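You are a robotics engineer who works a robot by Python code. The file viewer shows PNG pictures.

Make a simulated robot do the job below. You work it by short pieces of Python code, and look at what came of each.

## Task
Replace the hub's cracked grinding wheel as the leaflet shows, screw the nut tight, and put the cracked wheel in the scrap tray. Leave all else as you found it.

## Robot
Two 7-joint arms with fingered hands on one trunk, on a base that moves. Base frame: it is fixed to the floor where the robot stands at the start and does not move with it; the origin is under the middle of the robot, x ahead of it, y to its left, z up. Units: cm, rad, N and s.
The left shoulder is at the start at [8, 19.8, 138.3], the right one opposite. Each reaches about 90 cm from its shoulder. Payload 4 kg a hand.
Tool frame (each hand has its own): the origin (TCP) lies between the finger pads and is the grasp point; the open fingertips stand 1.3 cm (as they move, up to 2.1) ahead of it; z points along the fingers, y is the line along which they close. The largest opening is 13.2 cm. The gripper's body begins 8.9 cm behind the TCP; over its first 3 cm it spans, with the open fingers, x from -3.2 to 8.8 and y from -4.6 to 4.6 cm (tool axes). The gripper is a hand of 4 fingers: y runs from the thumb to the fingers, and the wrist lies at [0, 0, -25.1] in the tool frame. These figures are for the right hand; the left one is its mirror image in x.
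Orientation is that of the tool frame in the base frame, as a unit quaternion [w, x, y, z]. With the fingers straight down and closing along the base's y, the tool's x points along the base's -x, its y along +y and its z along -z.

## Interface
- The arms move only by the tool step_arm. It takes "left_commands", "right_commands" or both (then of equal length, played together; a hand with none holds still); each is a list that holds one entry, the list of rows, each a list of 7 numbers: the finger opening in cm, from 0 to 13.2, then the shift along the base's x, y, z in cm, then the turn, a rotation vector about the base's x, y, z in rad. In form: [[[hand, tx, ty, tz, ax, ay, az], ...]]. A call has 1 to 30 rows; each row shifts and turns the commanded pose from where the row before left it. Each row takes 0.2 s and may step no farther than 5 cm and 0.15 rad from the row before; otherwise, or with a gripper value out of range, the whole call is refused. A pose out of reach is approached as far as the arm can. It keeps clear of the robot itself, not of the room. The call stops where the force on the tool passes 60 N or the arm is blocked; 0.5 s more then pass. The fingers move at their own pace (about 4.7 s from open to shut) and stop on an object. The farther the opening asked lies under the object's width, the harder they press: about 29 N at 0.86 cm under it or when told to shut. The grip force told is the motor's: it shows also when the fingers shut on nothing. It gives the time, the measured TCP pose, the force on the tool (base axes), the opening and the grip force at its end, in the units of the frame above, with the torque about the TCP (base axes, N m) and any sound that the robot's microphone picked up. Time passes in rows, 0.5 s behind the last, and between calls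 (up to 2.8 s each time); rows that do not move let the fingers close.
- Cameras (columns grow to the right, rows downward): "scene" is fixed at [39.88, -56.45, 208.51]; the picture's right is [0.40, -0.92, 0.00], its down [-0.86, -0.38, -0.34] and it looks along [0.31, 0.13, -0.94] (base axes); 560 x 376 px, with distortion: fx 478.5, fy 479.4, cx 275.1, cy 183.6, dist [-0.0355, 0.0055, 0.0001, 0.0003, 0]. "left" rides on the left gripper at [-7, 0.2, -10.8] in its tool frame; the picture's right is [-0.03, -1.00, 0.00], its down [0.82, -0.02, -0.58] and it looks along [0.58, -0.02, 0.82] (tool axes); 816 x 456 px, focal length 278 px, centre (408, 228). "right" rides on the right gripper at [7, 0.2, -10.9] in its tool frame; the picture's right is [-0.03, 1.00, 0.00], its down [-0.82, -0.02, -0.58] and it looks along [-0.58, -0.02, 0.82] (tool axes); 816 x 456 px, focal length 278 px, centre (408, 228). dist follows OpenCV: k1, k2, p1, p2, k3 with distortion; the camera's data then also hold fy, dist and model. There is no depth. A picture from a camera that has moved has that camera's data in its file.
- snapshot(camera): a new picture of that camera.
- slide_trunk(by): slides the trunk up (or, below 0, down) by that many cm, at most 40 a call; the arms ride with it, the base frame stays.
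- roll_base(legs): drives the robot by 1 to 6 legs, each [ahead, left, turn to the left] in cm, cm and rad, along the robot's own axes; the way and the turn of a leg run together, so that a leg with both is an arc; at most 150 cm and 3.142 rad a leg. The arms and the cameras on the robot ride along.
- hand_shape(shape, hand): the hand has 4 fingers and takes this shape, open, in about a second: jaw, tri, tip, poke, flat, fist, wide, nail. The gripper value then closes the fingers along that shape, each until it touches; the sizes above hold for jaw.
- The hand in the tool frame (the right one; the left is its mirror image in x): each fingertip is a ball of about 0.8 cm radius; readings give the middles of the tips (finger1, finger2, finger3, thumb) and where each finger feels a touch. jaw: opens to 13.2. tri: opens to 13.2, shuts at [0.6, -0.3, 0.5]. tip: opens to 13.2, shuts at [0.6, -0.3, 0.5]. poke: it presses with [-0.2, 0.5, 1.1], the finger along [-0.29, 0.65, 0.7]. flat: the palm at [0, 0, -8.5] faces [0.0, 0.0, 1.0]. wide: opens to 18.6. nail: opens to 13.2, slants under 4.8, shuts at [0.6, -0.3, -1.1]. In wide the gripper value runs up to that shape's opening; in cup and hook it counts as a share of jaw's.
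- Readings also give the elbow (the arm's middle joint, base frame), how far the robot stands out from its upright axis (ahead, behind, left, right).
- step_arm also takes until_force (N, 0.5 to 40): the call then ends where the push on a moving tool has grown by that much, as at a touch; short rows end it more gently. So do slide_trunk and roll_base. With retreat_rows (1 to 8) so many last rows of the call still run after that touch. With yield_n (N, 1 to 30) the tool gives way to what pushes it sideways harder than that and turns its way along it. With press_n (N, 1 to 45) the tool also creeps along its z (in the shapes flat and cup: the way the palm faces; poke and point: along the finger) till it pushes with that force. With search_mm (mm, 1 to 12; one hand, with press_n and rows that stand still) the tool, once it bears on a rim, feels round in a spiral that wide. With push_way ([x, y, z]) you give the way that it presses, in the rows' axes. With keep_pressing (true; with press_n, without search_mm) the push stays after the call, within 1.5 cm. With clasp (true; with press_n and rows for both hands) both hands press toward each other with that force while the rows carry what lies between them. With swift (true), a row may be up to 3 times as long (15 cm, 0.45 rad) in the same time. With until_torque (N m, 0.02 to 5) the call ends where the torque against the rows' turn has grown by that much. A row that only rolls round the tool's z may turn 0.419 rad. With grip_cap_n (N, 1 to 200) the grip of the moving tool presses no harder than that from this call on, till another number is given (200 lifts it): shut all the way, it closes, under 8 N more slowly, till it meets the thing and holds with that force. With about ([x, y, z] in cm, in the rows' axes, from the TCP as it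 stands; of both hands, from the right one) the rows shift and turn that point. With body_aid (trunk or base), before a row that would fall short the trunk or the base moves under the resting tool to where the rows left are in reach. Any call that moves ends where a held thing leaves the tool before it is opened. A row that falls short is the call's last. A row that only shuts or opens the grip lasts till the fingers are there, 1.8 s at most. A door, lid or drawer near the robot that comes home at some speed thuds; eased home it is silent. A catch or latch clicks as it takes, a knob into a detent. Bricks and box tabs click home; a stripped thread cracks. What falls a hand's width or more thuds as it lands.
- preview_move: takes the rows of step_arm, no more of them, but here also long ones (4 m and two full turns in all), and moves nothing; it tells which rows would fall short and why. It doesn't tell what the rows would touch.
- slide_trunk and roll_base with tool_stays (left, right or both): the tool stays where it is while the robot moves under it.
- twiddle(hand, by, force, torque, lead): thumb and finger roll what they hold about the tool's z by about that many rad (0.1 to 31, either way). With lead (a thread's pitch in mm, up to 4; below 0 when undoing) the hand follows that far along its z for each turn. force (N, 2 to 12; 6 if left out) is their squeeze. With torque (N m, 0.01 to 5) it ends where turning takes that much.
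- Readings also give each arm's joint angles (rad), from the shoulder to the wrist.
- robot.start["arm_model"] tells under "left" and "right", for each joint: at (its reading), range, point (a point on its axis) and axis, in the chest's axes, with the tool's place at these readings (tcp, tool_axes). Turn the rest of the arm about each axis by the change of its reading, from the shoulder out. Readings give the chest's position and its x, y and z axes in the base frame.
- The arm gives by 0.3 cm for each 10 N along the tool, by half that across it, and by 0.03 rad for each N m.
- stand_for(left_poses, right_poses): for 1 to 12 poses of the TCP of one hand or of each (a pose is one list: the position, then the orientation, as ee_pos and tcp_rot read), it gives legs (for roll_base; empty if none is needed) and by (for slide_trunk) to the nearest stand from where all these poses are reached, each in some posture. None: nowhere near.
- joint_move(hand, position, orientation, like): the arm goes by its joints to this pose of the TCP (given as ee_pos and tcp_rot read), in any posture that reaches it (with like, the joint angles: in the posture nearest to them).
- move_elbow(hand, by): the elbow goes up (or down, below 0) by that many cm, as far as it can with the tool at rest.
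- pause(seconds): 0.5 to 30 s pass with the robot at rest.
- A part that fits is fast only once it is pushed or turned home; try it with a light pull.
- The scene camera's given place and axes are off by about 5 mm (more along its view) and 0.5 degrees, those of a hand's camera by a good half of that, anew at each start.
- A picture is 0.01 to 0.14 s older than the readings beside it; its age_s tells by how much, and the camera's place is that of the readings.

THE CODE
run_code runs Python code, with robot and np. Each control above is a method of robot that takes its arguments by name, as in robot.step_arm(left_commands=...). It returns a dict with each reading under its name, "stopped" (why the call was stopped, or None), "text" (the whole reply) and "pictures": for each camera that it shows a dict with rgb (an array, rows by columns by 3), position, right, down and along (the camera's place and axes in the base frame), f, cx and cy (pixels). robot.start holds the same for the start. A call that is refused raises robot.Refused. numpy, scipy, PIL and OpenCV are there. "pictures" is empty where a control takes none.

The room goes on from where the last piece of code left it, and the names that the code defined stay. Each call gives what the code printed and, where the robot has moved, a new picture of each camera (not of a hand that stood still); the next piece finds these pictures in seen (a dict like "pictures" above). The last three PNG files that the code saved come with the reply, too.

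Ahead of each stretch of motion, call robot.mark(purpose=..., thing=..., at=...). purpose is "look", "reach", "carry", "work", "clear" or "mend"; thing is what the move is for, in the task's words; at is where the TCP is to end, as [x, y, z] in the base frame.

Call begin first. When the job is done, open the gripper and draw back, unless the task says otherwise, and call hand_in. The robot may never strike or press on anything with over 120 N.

Request:
begin()

```text
The code runs in /workdir/runs/start0.
time: 0.0
left_ee_pos: [51.76, -4.68, 104.47]
left_tcp_rot: [-0.001, 0.0, 1.0, 0.001]
left_wrist_force: [0.4, 0.0, 0.7]
left_moment: [0.01, -0.02, 0.03]
left_width: 13.2
left_grip_force: 0.0
left_shape: jaw
left_fingertips: [[-1.76, 7.45, 0.49], [1.83, 7.38, 0.58], [1.81, -7.42, 0.47], [-1.84, -7.36, 0.49]]
left_joint angles: [-0.51, 0.267, 0.888, 0.902, 1.855, 2.85, -2.346]
left_elbow: [26.62, 9.35, 118.62]
right_ee_pos: [35.22, -39.17, 104.49]
right_tcp_rot: [0.0, 0.0, 1.0, 0.0]
right_wrist_force: [-0.3, -0.7, -0.2]
right_moment: [-0.01, 0.02, 0.04]
right_width: 13.17
right_grip_force: 0.2
right_shape: jaw
right_fingertips: [[1.8, 7.37, 0.52], [-1.79, 7.35, 0.5], [-1.81, -7.43, 0.48], [1.79, -7.42, 0.56]]
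right_joint angles: [0.618, -0.721, 1.653, 1.129, 1.848, 2.861, -0.342]
right_elbow: [11.91, -22.6, 118.73]
trunk travel left (down, up): [-79.2, 4.8]
robot x, y, heading: [-0.21, -0.37, 0.0]
stands out: [61.3, 27.5, 28.9, 47.4]
chest position: [0.29, -0.09, 138.32]
chest axes: [[1.0, 0.0, -0.0019], [0.0, 1.0, 0.0011], [0.0019, -0.0011, 1.0]]
at 0 s; pictures: scene, right, left
```

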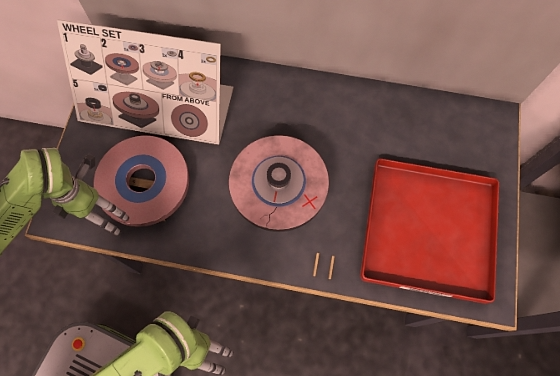

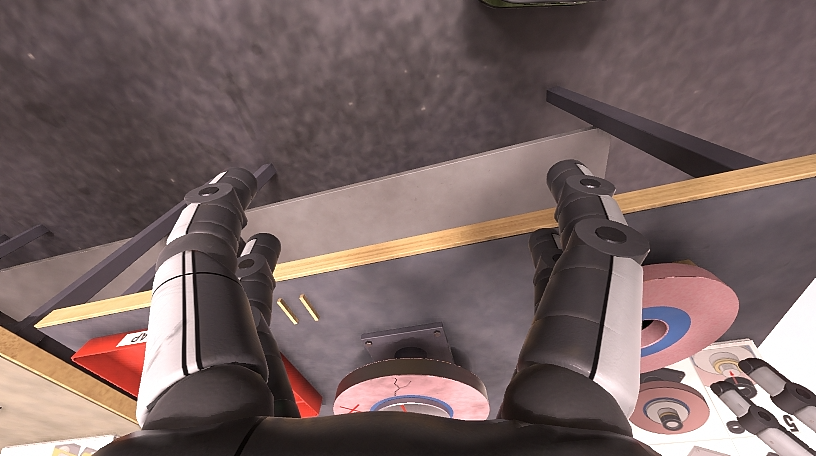

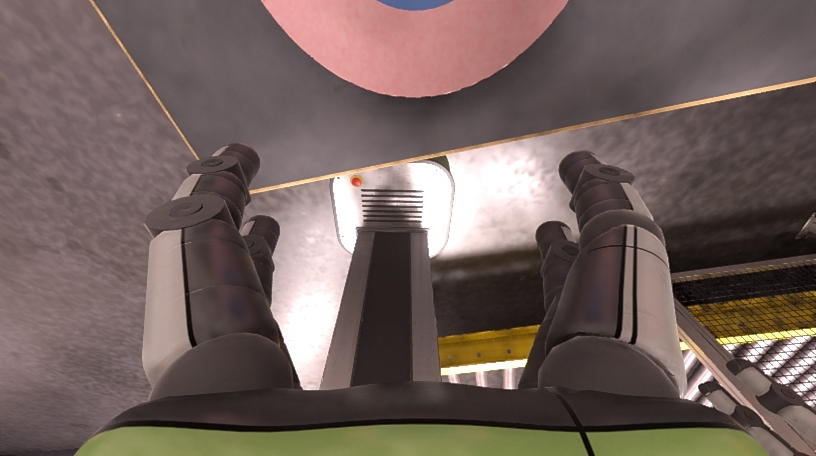

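```python
from PIL import Image
import cv2
S=robot.start
print(S.keys())
for k,v in S['pictures'].items():
    print(k,{a:(b if a!='rgb' else b.shape) for a,b in v.items()})
def crop(p,box,s,name):
    im=Image.fromarray(p['rgb'] if isinstance(p,dict) else p).crop(box)
    im=im.resize((int(im.width*s),int(im.height*s)),Image.BICUBIC); im.save(name)
sc=S['pictures']['scene']
crop(sc,(50,10,240,150),7,'a.png')
crop(sc,(210,120,350,290),7,'b.png')
crop(sc,(80,125,210,235),8,'c.png')
print(S['arm_model'])
```

```text
dict_keys(['stopped', 'text', 'time', 'left_ee_pos', 'left_tcp_rot', 'left_wrist_force', 'left_moment', 'left_width', 'left_grip_force', 'left_shape', 'left_fingertips', 'left_joint angles', 'left_elbow', 'right_ee_pos', 'right_tcp_rot', 'right_wrist_force', 'right_moment', 'right_width', 'right_grip_force', 'right_shape', 'right_fingertips', 'right_joint angles', 'right_elbow', 'trunk travel left (down, up)', 'robot x, y, heading', 'stands out', 'chest position', 'chest axes', 'pictures', 'arm_model'])
scene {'position': array([ 39.88, -56.45, 208.51]), 'right': array([ 0.4002, -0.9164,  0.    ]), 'down': array([-0.8629, -0.3769, -0.3367]), 'along': array([ 0.3086,  0.1348, -0.9416]), 'f': 478.5, 'cx': 275.1, 'cy': 183.6, 'fy': 479.4, 'dist': array([-0.0355,  0.0055,  0.0001,  0.0003,  0.    ]), 'model': 'radial', 'age_s': 0.044, 'rgb': (376, 560, 3)}
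right {'position': array([ 28.25, -38.96, 115.47]), 'right': array([ 2.610e-02,  9.997e-01, -1.000e-04]), 'down': array([ 0.8166, -0.0213,  0.5769]), 'along': array([ 0.5766, -0.0152, -0.8169]), 'f': 278.1, 'cx': 408.0, 'cy': 228.0, 'age_s': 0.023, 'rgb': (456, 816, 3)}
left {'position': array([ 58.77,  -4.54, 115.31]), 'right': array([ 0.0261, -0.9997, -0.0014]), 'down': array([-0.8156, -0.0221,  0.5781]), 'along': array([-0.5779, -0.0139, -0.8159]), 'f': 278.1, 'cx': 408.0, 'cy': 228.0, 'age_s': 0.03, 'rgb': (456, 816, 3)}
{'left': {'at': [-0.50946, 0.26738, 0.88907, 0.90234, 1.85598, 2.84977, -2.3466], 'range': [[-1.8675, 1.8675], [-1.15192, 2.16421], [-0.45379, 1.65806], [0.03491, 2.56563], [-2.86234, 2.86234], [-2.86234, 2.86234], [-3.00197, 3.00197]], 'point': [[7.72, 19.91, 10.01], [7.74, 19.9, 0.01], [11.64, 17.72, -16.18], [26.34, 9.51, -19.61], [35.34, 4.48, -18.19], [51.32, -4.45, -8.42], [51.34, -4.45, -15.42]], 'axis': [[-0.0019, 0.0011, 1.0], [-0.4877, -0.873, 0.0], [-0.4877, -0.873, 0.0], [-0.4877, -0.873, 0.0], [-0.7702, 0.4303, -0.4707], [-0.6078, 0.6187, 0.4977], [-0.0029, 0.0012, 1.0]], 'slides': [False, False, False, False, False, False, False], 'tcp': [51.39, -4.48, -33.56], 'tool_axes': [[-1.0, 0.0, -0.0029], [0.0, 1.0, -0.0012], [0.0029, -0.0012, -1.0]]}, 'right': {'at': [0.61785, -0.72065, 1.65335, 1.12888, 1.84761, 2.86007, -0.34139], 'range': [[-1.8675, 1.8675], [-1.15192, 2.16421], [-0.45379, 1.65806], [0.03491, 2.56563], [-2.86234, 2.86234], [-2.86234, 2.86234], [-3.00197, 3.00197]], 'point': [[7.72, -19.59, 10.05], [7.74, -19.6, 0.05], [-1.27, -13.2, -12.59], [11.49, -22.26, -19.67], [19.89, -28.23, -18.23], [34.79, -38.83, -8.41], [34.81, -38.84, -15.41]], 'axis': [[0.0019, -0.0011, -1.0], [-0.5793, -0.8151, -0.0002], [-0.5793, -0.8151, -0.0002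], [-0.5793, -0.8151, -0.0002], [0.7181, -0.5105, 0.4731], [0.8175, -0.2907, -0.4972], [0.0031, -0.0013, -1.0]], 'slides': [False, False, False, False, False, False, False], 'tcp': [34.87, -38.86, -33.54], 'tool_axes': [[-1.0, 0.0001, -0.0031], [0.0001, 1.0, -0.0013], [0.0031, -0.0013, -1.0]]}}
at 0 s; pictures: a.png, b.png, c.png
```

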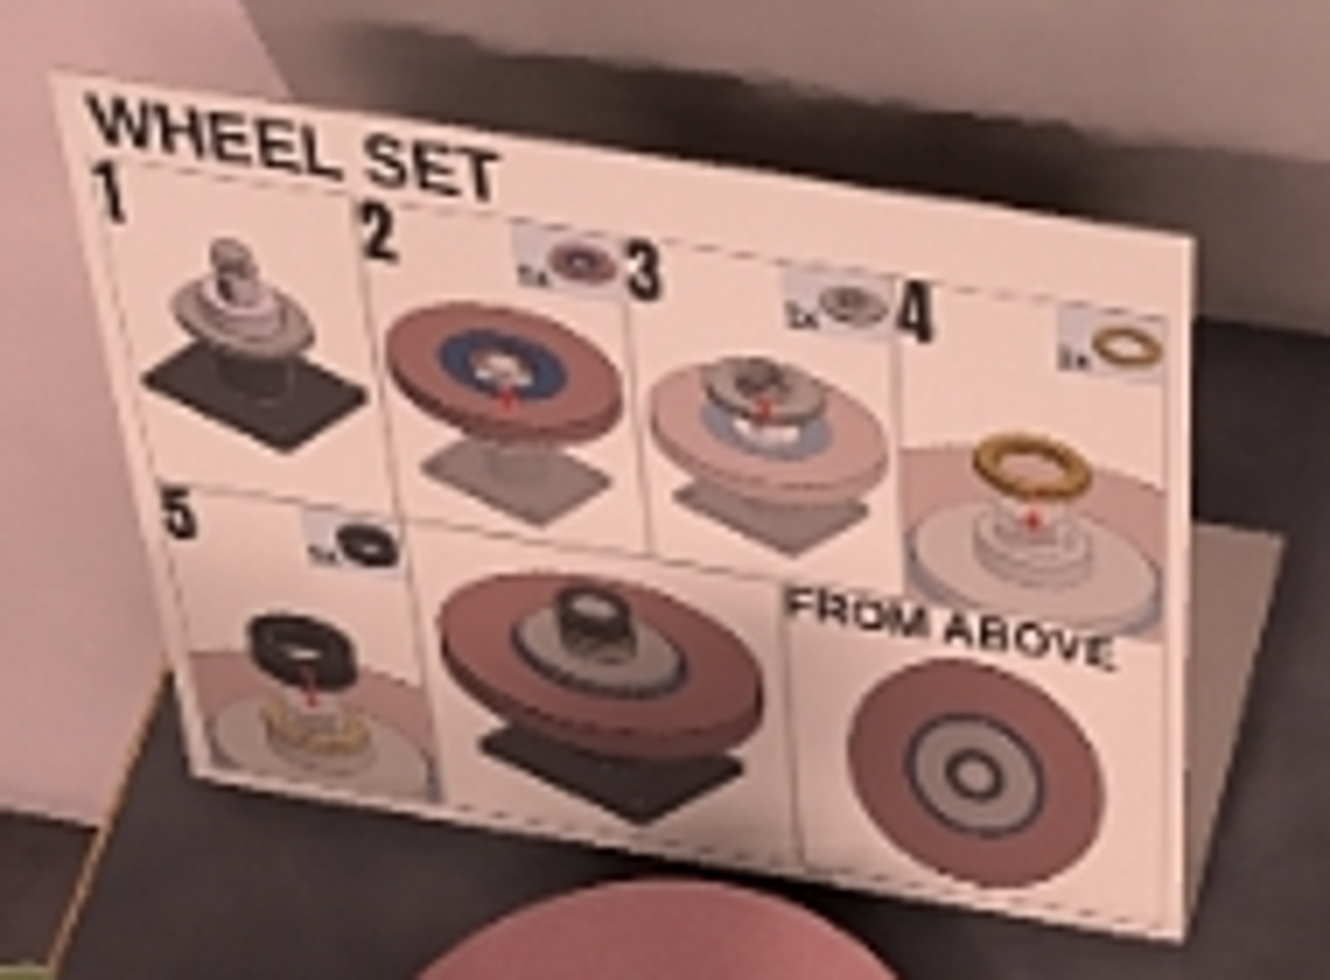

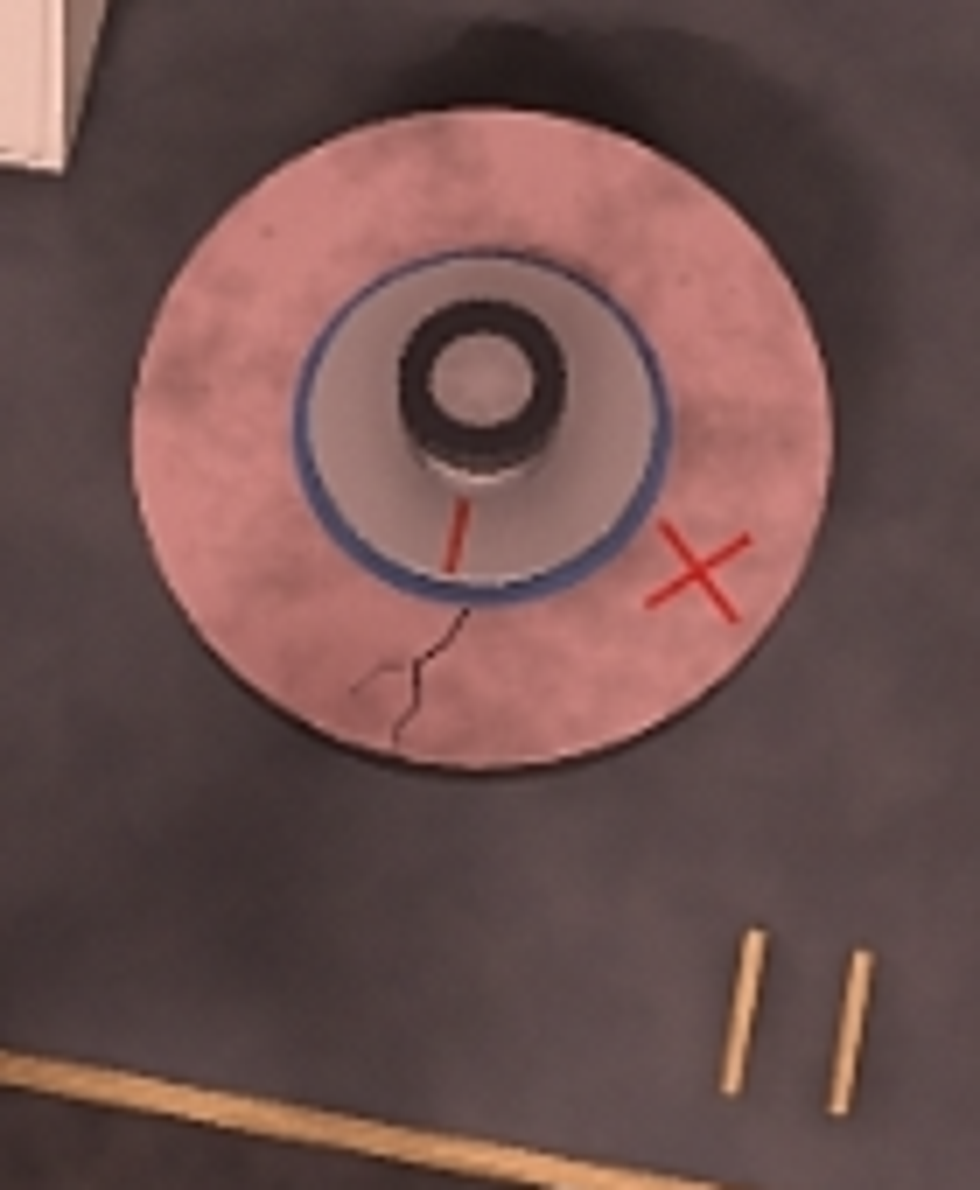

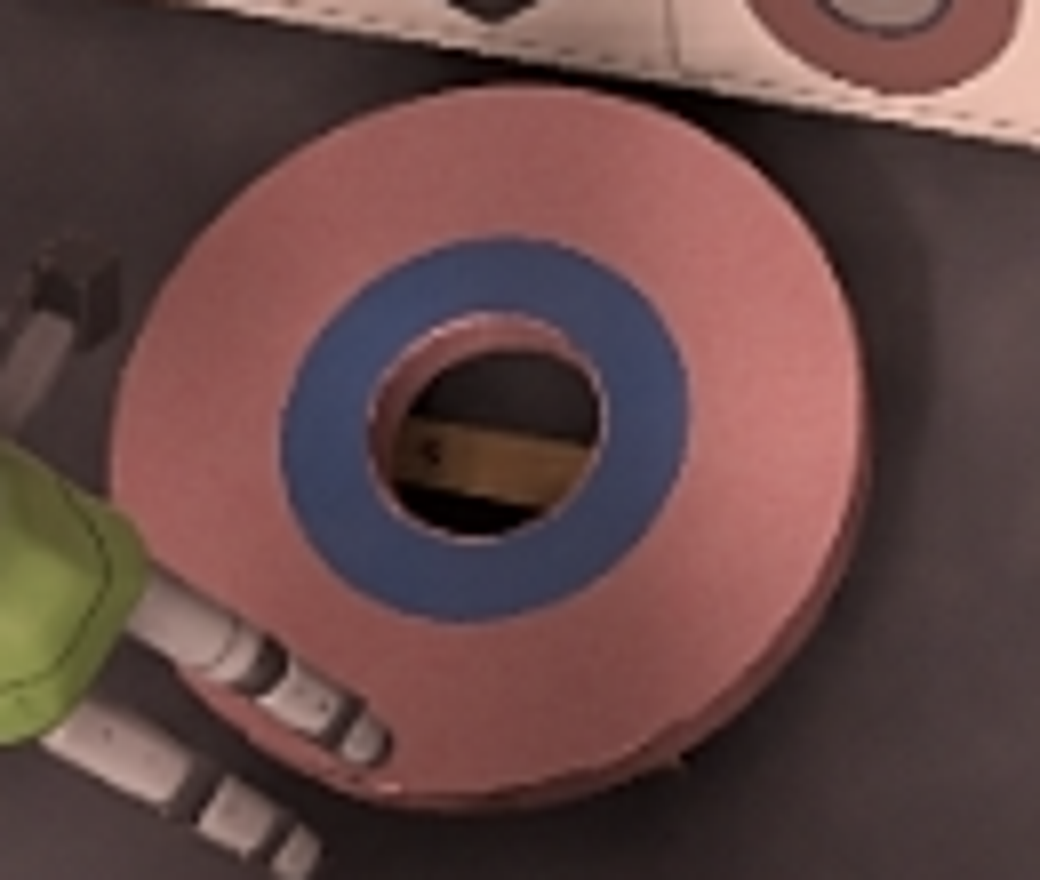

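```python
r=S['pictures']['right']; l=S['pictures']['left']
crop(r,(260,270,520,430),5,'a.png')
crop(r,(616,240,816,456),5,'b.png')
crop(sc,(340,140,540,340),5,'c.png')
```

```text
at 0 s; pictures: a.png, b.png, c.png
```

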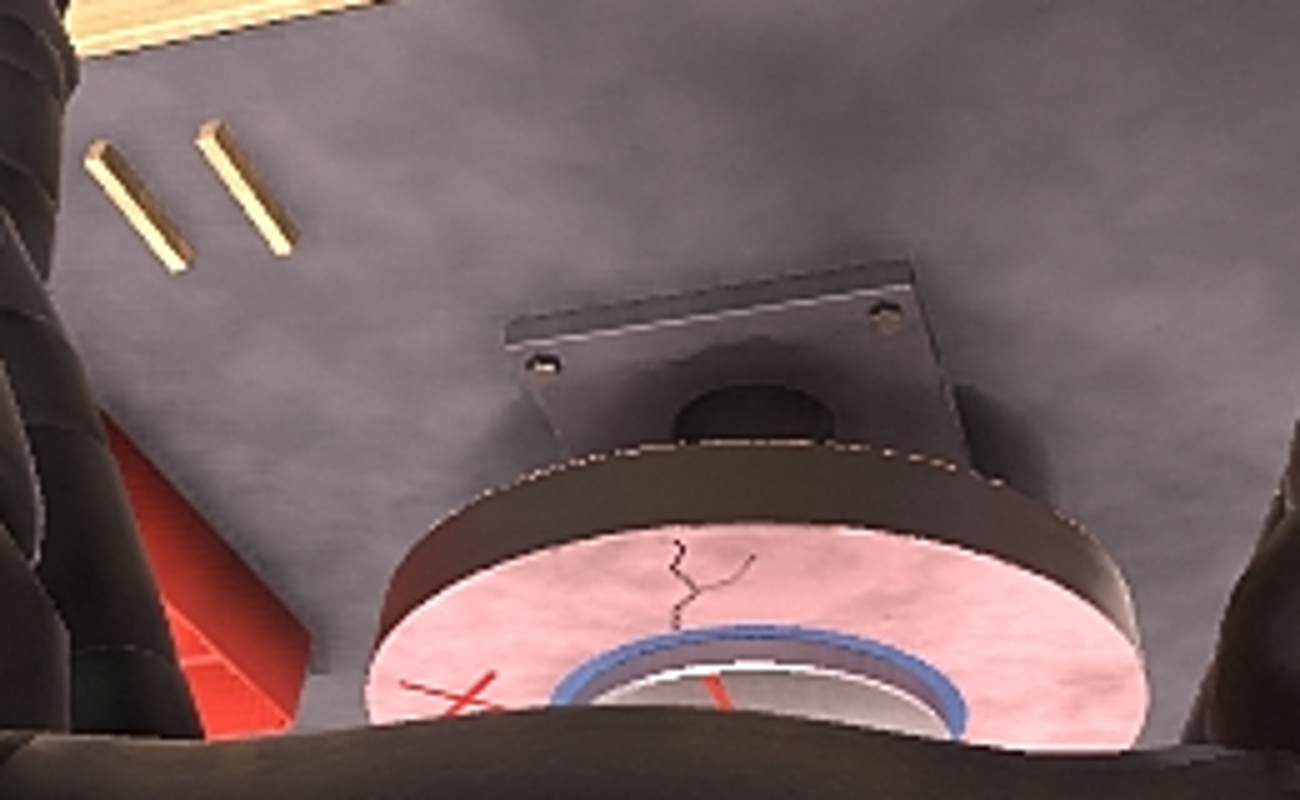

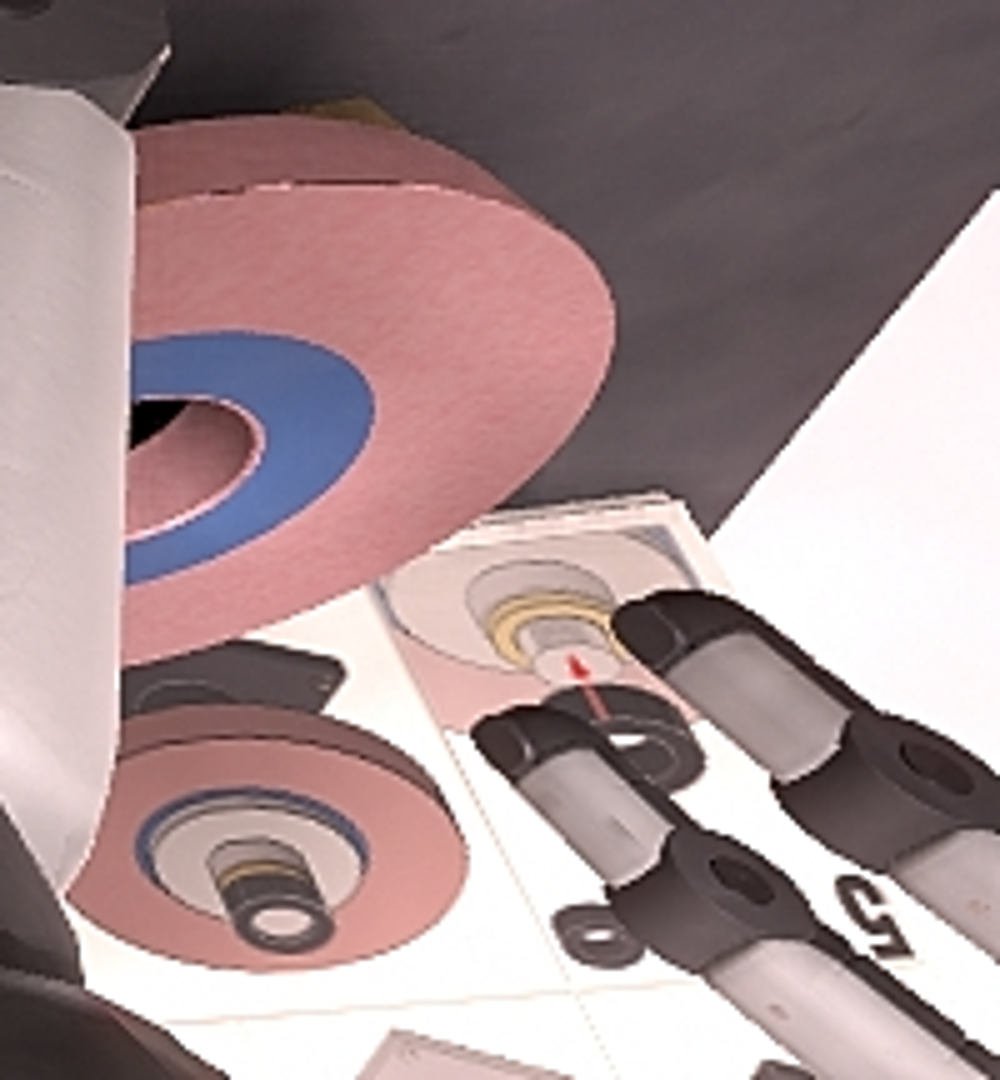

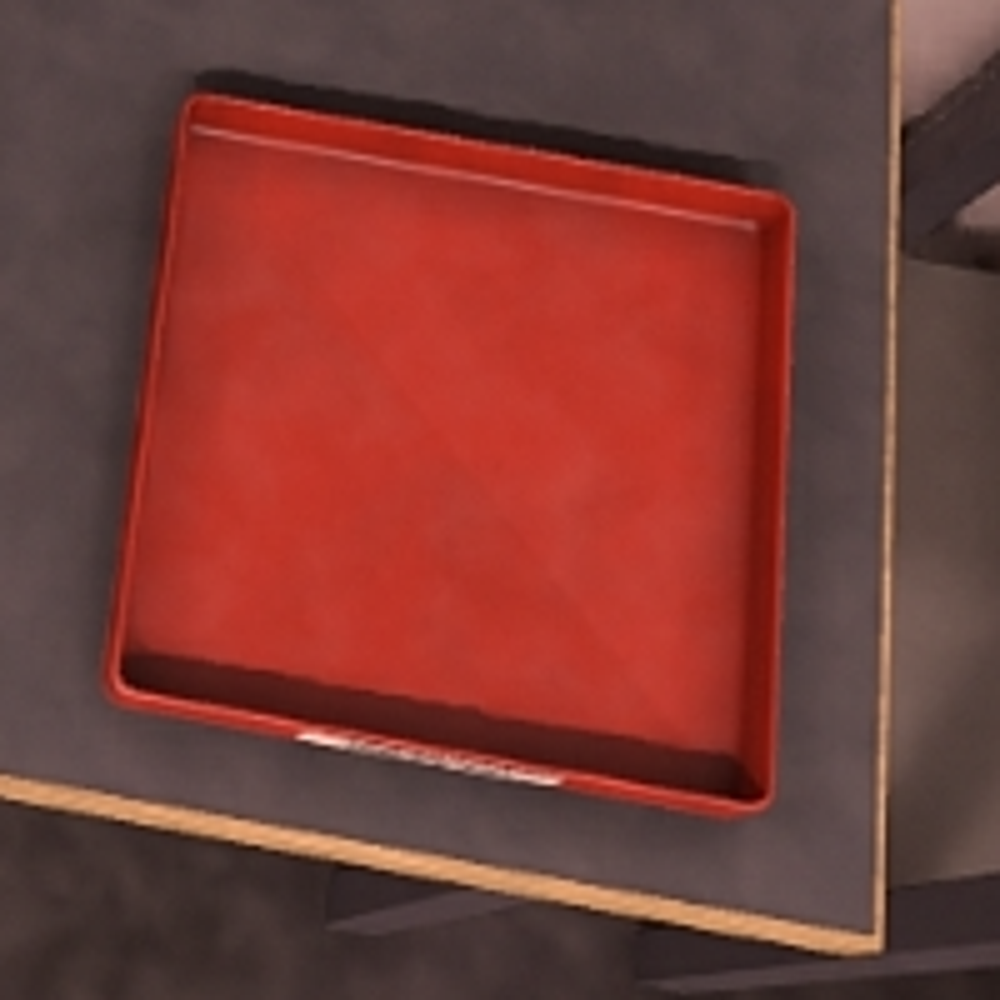

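```python
from scipy.spatial.transform import Rotation as Rot
from scipy.optimize import least_squares
np.set_printoptions(precision=2,suppress=True,linewidth=160)
def ray(p,u,v):
    f=p['f']; fy=p.get('fy',f)
    x=(u-p['cx'])/f; y=(v-p['cy'])/fy
    if 'dist' in p:
        K=np.array([[f,0,p['cx']],[0,fy,p['cy']],[0,0,1]])
        x,y=cv2.undistortPoints(np.array([[[u,v]]],float),K,np.array(p['dist'],float))[0,0]
    d=x*np.array(p['right'])+y*np.array(p['down'])+np.array(p['along'])
    return np.array(p['position'],float),d/np.linalg.norm(d)
def atz(p,u,v,z):
    o,d=ray(p,u,v); return o+d*(z-o[2])/d[2]
def proj(p,P):
    P=np.atleast_2d(np.array(P,float))-np.array(p['position'])
    Z=P@np.array(p['along']); x=P@np.array(p['right'])/Z; y=P@np.array(p['down'])/Z
    if 'dist' in p:
        k1,k2,p1,p2,k3=p['dist']; r2=x*x+y*y; k=1+k1*r2+k2*r2**2+k3*r2**3
        x,y=x*k+2*p1*x*y+p2*(r2+2*x*x), y*k+p1*(r2+2*y*y)+2*p2*x*y
    return np.c_[p['f']*x+p['cx'],p.get('fy',p['f'])*y+p['cy']]
def tri(*obs):
    A=np.zeros((3,3));b=np.zeros(3);rs=[]
    for p,u,v in obs:
        o,d=ray(p,u,v);M=np.eye(3)-np.outer(d,d);A+=M;b+=M@o;rs.append((o,M))
    X=np.linalg.solve(A,b);return X,[round(float(np.linalg.norm(M@(X-o))),2) for o,M in rs]
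def cc(box,s,x,y): return box[0]+(x+.5)/s-.5, box[1]+(y+.5)/s-.5
B=(210,120);R_=(260,270)
print('X',tri((sc,*cc(B,7,699,571)),(r,*cc(R_,5,465,699))))
print('crack fork',tri((sc,*cc(B,7,416,663)),(r,*cc(R_,5,697,594))))
print('crack end',tri((sc,*cc(B,7,352,692)),(r,*cc(R_,5,753,556))))
print('red mark end',tri((sc,*cc(B,7,450,571)),(r,*cc(R_,5,712,678))))
print('batten1 near',tri((sc,*cc(B,7,731,1093)),(r,*cc(R_,5,205,138))))
print('batten1 far',tri((sc,*cc(B,7,757,932)),(r,*cc(R_,5,284,251))))
print('batten2 near',tri((sc,*cc(B,7,839,1112)),(r,*cc(R_,5,94,158))))
print('batten2 far',tri((sc,*cc(B,7,863,952)),(r,*cc(R_,5,177,269))))
print('table corner R',tri((sc,515.5,327),(r,36,326)))
print('table corner L',tri((sc,27,235),(l,216,199)))
```

```text
X (array([ 76.02, -49.4 ,  96.27]), [0.56, 0.56])
crack fork (array([ 68.8 , -41.75,  96.61]), [0.48, 0.48])
crack end (array([ 66.98, -40.14,  96.49]), [0.47, 0.47])
red mark end (array([ 72.12, -41.52,  97.38]), [0.55, 0.55])
batten1 near (array([ 61.58, -57.36,  85.94]), [0.7, 0.7])
batten1 far (array([ 67.37, -56.05,  85.94]), [0.62, 0.62])
batten2 near (array([ 62.58, -61.24,  85.78]), [0.71, 0.71])
batten2 far (array([ 68.29, -59.94,  85.9 ]), [0.62, 0.62])
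table corner R (array([  70.36, -109.22,   83.94]), [0.63, 0.63])
table corner L (array([40.93, 17.65, 84.69]), [1.28, 1.28])
at 0 s; pictures: none, as the robot has not moved
```

```python
def Rq(q): return Rot.from_quat([q[1],q[2],q[3],q[0]])
def qR(R):
    q=R.as_quat(); return [float(q[3]),float(q[0]),float(q[1]),float(q[2])]
def tips(st,h): return np.array(st[h+'_ee_pos'])+Rq(st[h+'_tcp_rot']).apply(np.array(st[h+'_fingertips']))
def overlay(p,box,s,name,pts=None,curves=None,gain=1.0):
    im=Image.fromarray(p['rgb']).crop(box); im=np.array(im.resize((int(im.width*s),int(im.height*s)),Image.BICUBIC))
    if gain!=1: im=np.clip(255*(im/255.)**(1/gain),0,255).astype(np.uint8)
    im=np.ascontiguousarray(im)
    T=lambda uv:((uv-np.array(box[:2])+.5)*s-.5)
    if pts is not None:
        for q in T(proj(p,pts)): cv2.circle(im,(int(round(q[0])),int(round(q[1]))),3,(0,255,0),-1)
    cols=[(0,255,0),(0,255,255),(255,255,0),(255,0,255),(255,255,255),(255,128,0)]
    for i,c in enumerate(curves or []):
        for q in T(proj(p,c)):
            if abs(q).max()<1e4: cv2.circle(im,(int(round(q[0])),int(round(q[1]))),1,cols[i%6],-1)
    Image.fromarray(im).save(name)
def circ(c,rad,z,n=120):
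    a=np.linspace(0,2*np.pi,n,endpoint=False); return np.c_[c[0]+rad*np.cos(a),c[1]+rad*np.sin(a),np.full(n,z)]
allt=np.r_[tips(S,'left'),tips(S,'right')]
overlay(sc,(0,130,260,376),4.5,'a.png',allt)
overlay(r,(0,0,816,456),1.7,'b.png',allt,gain=1.4)
overlay(l,(0,0,816,456),1.7,'c.png',allt,gain=1.4)
```

```text
at 0 s; pictures: a.png, b.png, c.png
```

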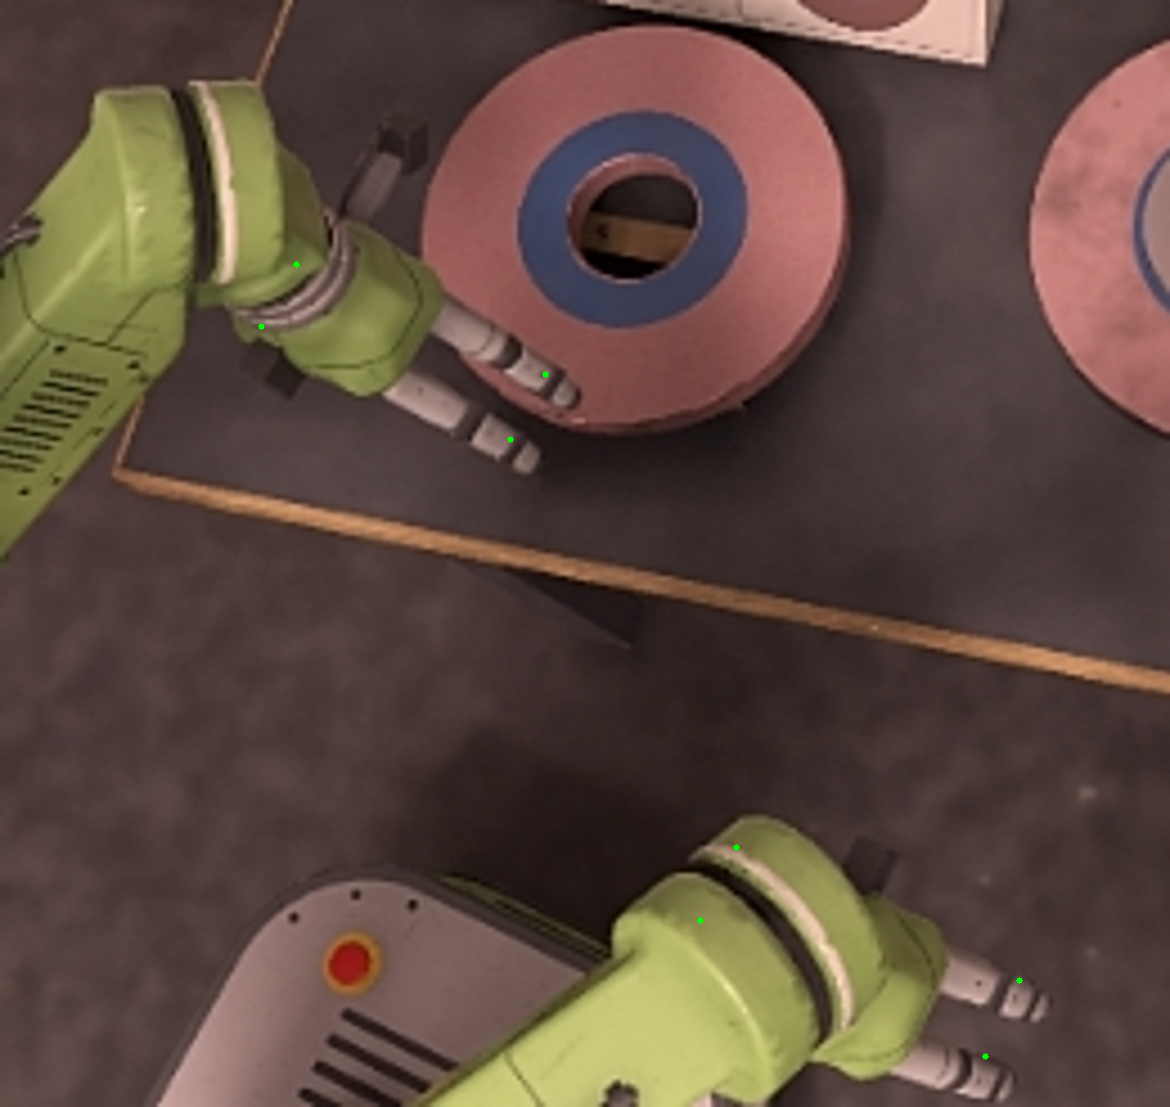

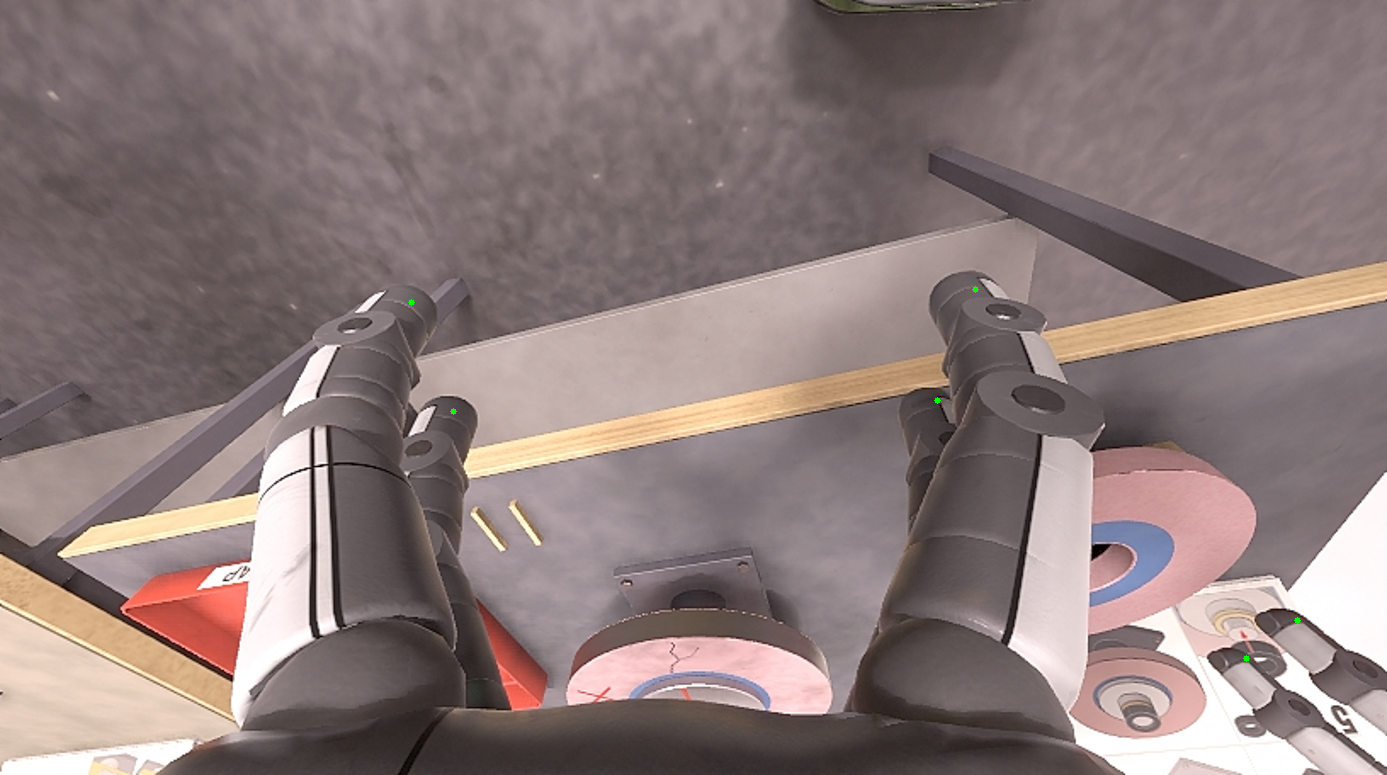

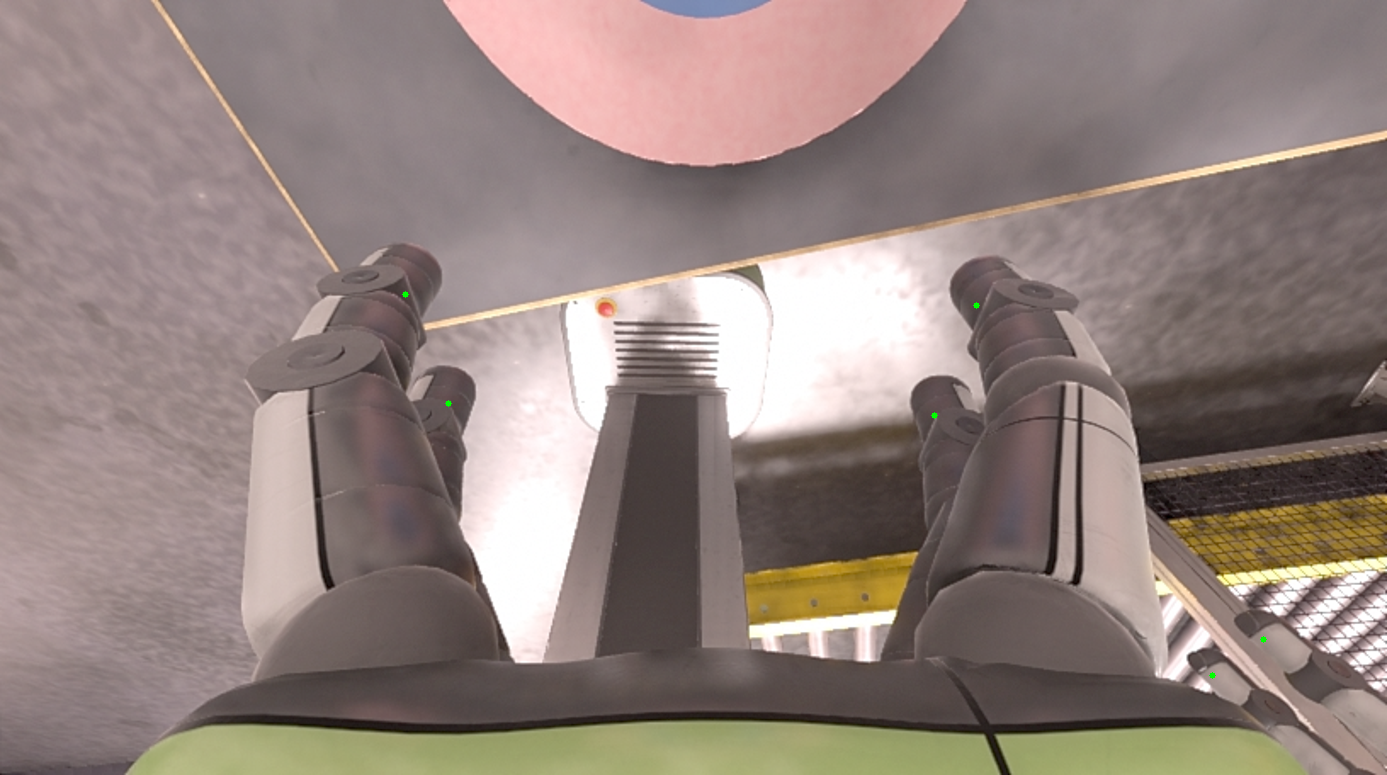

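```python
def tipsheet(p,P,name,half=28,s=10):
    tiles=[];boxes=[]
    for q in proj(p,P):
        b=(int(q[0])-half,int(q[1])-half,int(q[0])+half,int(q[1])+half);boxes.append(b)
        im=np.array(Image.fromarray(p['rgb']).crop(b).resize((2*half*s,2*half*s),Image.BICUBIC))
        tiles.append(np.clip(255*(im/255.)**(1/1.5),0,255).astype(np.uint8))
    Image.fromarray(np.vstack([np.hstack(tiles[:2]),np.hstack(tiles[2:4])])).save(name);return boxes
bR=tipsheet(r,tips(S,'right'),'a.png'); bL=tipsheet(l,tips(S,'left'),'b.png')
print(bR,bL)
```

```text
[(545, 141, 601, 197), (523, 207, 579, 263), (238, 213, 294, 269), (213, 149, 269, 205)] [(210, 144, 266, 200), (235, 208, 291, 264), (521, 215, 577, 271), (546, 150, 602, 206)]
at 0 s; pictures: a.png, b.png
```

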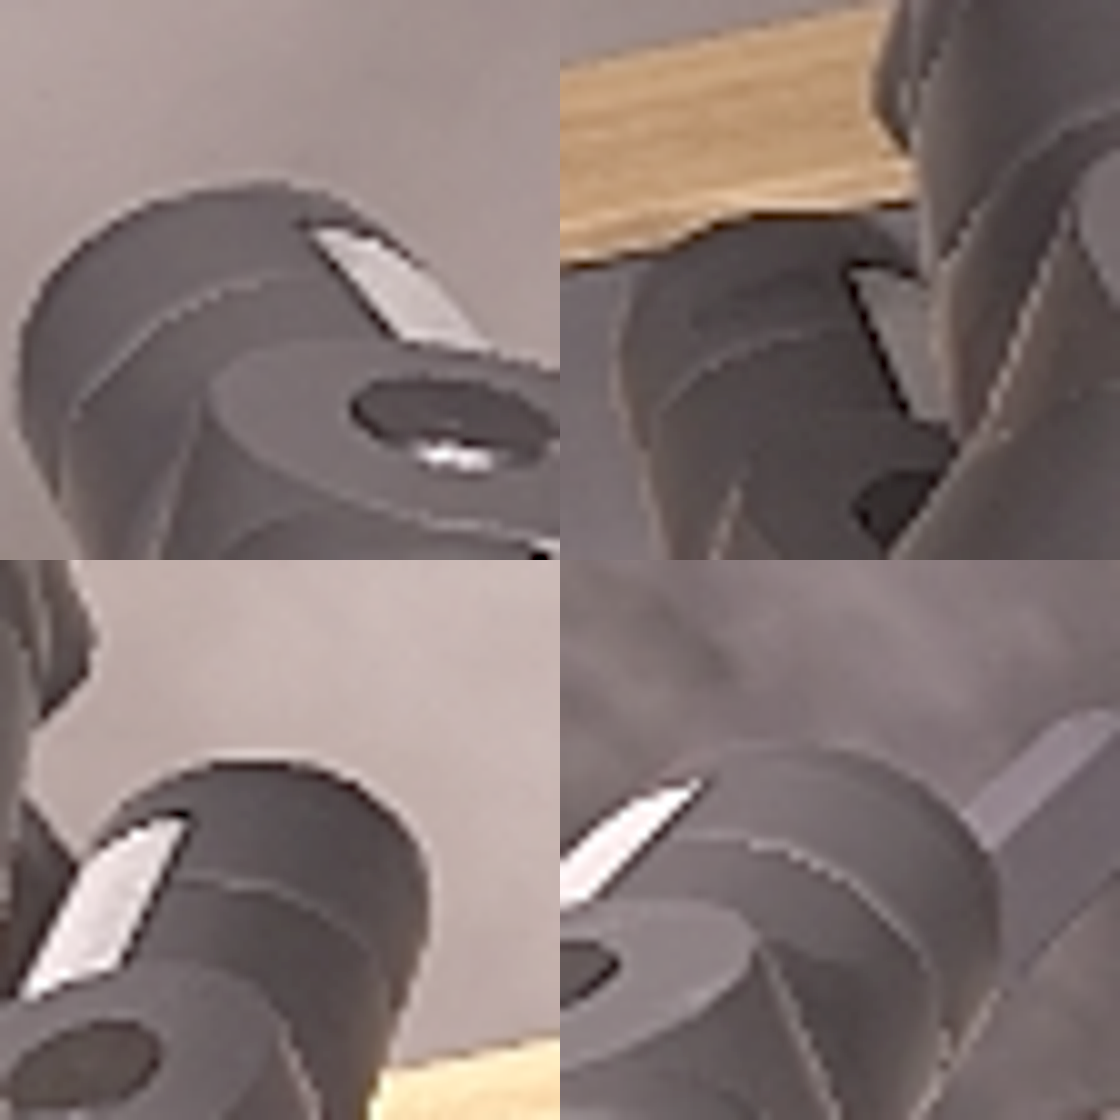

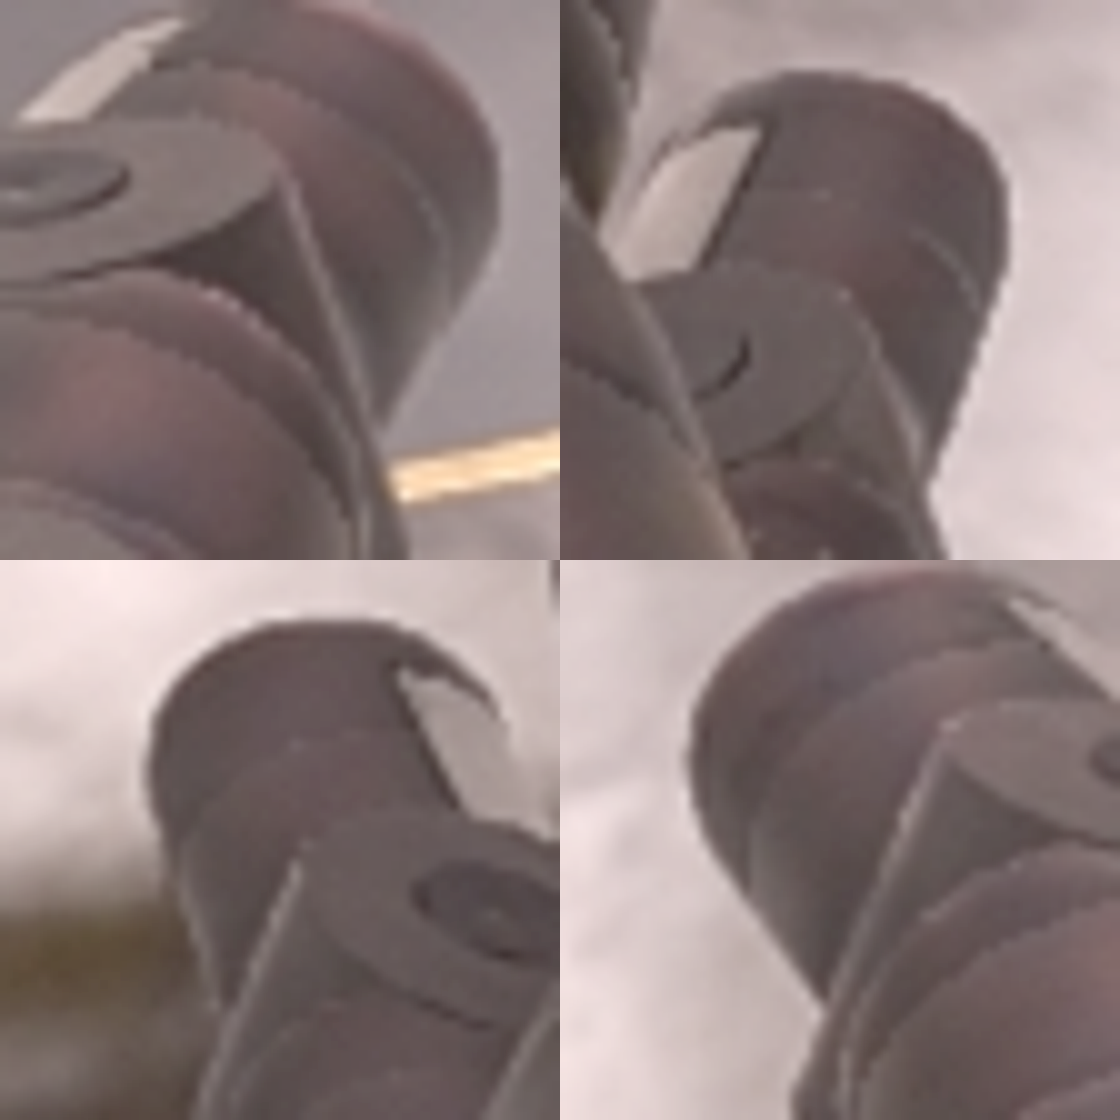

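```python
def sheetpts(boxes,L,s=10,w=560):
    out=[]
    for i,pts in enumerate(L):
        out.append(np.array([cc(boxes[i],s,x-w*(i%2),y-w*(i//2)) for x,y in pts]))
    return out
silR=sheetpts(bR,[[(20,370),(45,297),(110,228),(175,195),(250,181),(320,197)],[(613,350),(630,287),(690,238),(760,213)],[(432,910),(415,850),(360,790),(260,759),(170,778),(120,815)],[(1003,910),(980,845),(900,775),(790,743),(730,757)]])
silL=sheetpts(bL,[[(500,180),(480,110),(430,50),(350,5)],[(1008,220),(985,150),(920,92),(830,70),(750,88)],[(147,780),(165,710),(230,645),(330,619),(420,640)],[(690,760),(715,680),(790,605),(870,573),(930,568)]])
def corr(p,c):
    A=np.array([p['right'],p['down'],p['along']],float).T
    A2=A@Rot.from_rotvec(c[3:6]).as_matrix()
    q=dict(p); q['position']=np.array(p['position'])+A@c[:3]; q['right'],q['down'],q['along']=A2.T
    return q
def rays(p,uv):
    uv=np.atleast_2d(np.array(uv,float)); f=p['f']; fy=p.get('fy',f)
    if 'dist' in p:
        K=np.array([[f,0,p['cx']],[0,fy,p['cy']],[0,0,1]])
        xy=cv2.undistortPoints(uv[:,None,:].copy(),K,np.array(p['dist'],float))[:,0]
    else: xy=(uv-[p['cx'],p['cy']])/[f,fy]
    d=xy[:,:1]*p['right']+xy[:,1:]*p['down']+p['along']
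    return np.array(p['position'],float),d/np.linalg.norm(d,axis=1,keepdims=True)
def onz(p,uv,z):
    o,d=rays(p,uv); return o+d*((z-o[2])/d[:,2])[:,None]
nomR=np.array([[1.8,7.4,.5],[-1.8,7.4,.5],[-1.8,-7.4,.5],[1.8,-7.4,.5]]); nomL=nomR*[-1,1,1]
TR=np.array(S['right_ee_pos'])+Rq(S['right_tcp_rot']).apply(nomR); TL=np.array(S['left_ee_pos'])+Rq(S['left_tcp_rot']).apply(nomL)
def silres(p,sil,T,rad):
    out=[]
    for uv,t in zip(sil,T):
        o,d=rays(p,uv); v=t-o
        out+=list(np.linalg.norm(np.cross(d,v),axis=1)-rad)
    return np.array(out)
PTS=[[('scene',sc,cc(B,7,699,571)),('right',r,cc(R_,5,465,699))],
[('scene',sc,cc(B,7,416,663)),('right',r,cc(R_,5,697,594))],
[('scene',sc,cc(B,7,450,571)),('right',r,cc(R_,5,712,678))],
[('scene',sc,cc(B,7,731,1093)),('right',r,cc(R_,5,205,138))],
[('scene',sc,cc(B,7,757,932)),('right',r,cc(R_,5,284,251))],
[('scene',sc,cc(B,7,839,1112)),('right',r,cc(R_,5,94,158))],
[('scene',sc,cc(B,7,863,952)),('right',r,cc(R_,5,177,269))]]
KNOWN=[('scene',sc,cc((0,130),4.5,567,394),TL[3]),('scene',sc,cc((0,130),4.5,528,459),TL[2]),('scene',sc,cc((0,130),4.5,1036,1005),TR[2]),('scene',sc,cc((0,130),4.5,1002,1083),TR[3]),
('right',r,cc((616,240),5,665,628),TL[2]),('right',r,cc((616,240),5,520,742),TL[3])]
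def res(x):
    C={'scene':x[:6],'right':x[6:12],'left':x[12:18]}; rad=x[18]; P=x[19:].reshape(-1,3)
    o=[C['scene']/[.5,.5,1,.009,.009,.009],C['right']/[.3,.3,.5,.005,.005,.005],C['left']/[.3,.3,.5,.005,.005,.005],[(rad-.8)/.05]]
    o+=[silres(corr(r,C['right']),silR,TR,rad)/.04,silres(corr(l,C['left']),silL,TL,rad)/.04]
    for X,ob in zip(P,PTS):
        for n,p,uv in ob: o.append((proj(corr(p,C[n]),X)[0]-uv)/.5)
    for n,p,uv,X in KNOWN: o.append((proj(corr(p,C[n]),X)[0]-uv)/(0.7 if n=='scene' else 1.5))
    return np.concatenate(o)
x0=np.r_[np.zeros(18),.8,np.concatenate([tri(*[(p,*uv) for n,p,uv in ob])[0] for ob in PTS])]
f=least_squares(res,x0); x=f.x
np.set_printoptions(precision=3)
print(x[:18].reshape(3,6),x[18]);print(x[19:].reshape(-1,3));print(np.round(f.fun,1))
CAL={'scene':x[:6],'right':x[6:12],'left':x[12:18]}
```

```text
[[-0.17  -0.171  0.294  0.009 -0.008 -0.003]
 [ 0.049 -0.356 -0.139 -0.001  0.013 -0.   ]
 [-0.08   0.391  0.221  0.002 -0.001  0.002]] 0.8222232947400335
[[ 76.716 -48.401  95.878]
 [ 69.53  -40.743  96.158]
 [ 72.858 -40.454  96.985]
 [ 62.142 -56.361  85.394]
 [ 68.005 -55.047  85.364]
 [ 63.12  -60.23   85.275]
 [ 68.885 -58.94   85.361]]
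[-0.3 -0.3  0.3  1.  -0.9 -0.4  0.2 -1.2 -0.3 -0.2  2.6 -0.  -0.3  1.3  0.4  0.4 -0.2  0.4  0.4 -0.2  0.2  0.7  1.   1.4  0.9  0.3  0.1 -1.5 -1.8  0.7  0.2
 -0.1 -0.2 -0.2 -0.4 -0.8 -0.1  0.   0.4 -0.4 -0.2  0.5  0.6  0.4 -0.3 -0.2 -0.2 -0.3 -0.6  0.1 -0.3 -0.6 -0.5 -0.3 -0.1  0.5  0.7  0.6  0.3  0.1  0.1  0.1
  0.   0.5  0.3  0.3  0.1 -0.4 -0.2 -0.3 -0.  -0.2 -0.3 -0.2 -0.1  0.1  0.2  0.1  0.1 -0.2 -0.4 -0.2 -0.1  0.2  0.3  0.2  0.1 -0.7  0.3  0.3 -0.2  0.1  0.2
  0.  -0.3  1.3 -0.   1.4 -0.6]
at 0 s; pictures: none, as the robot has not moved
```

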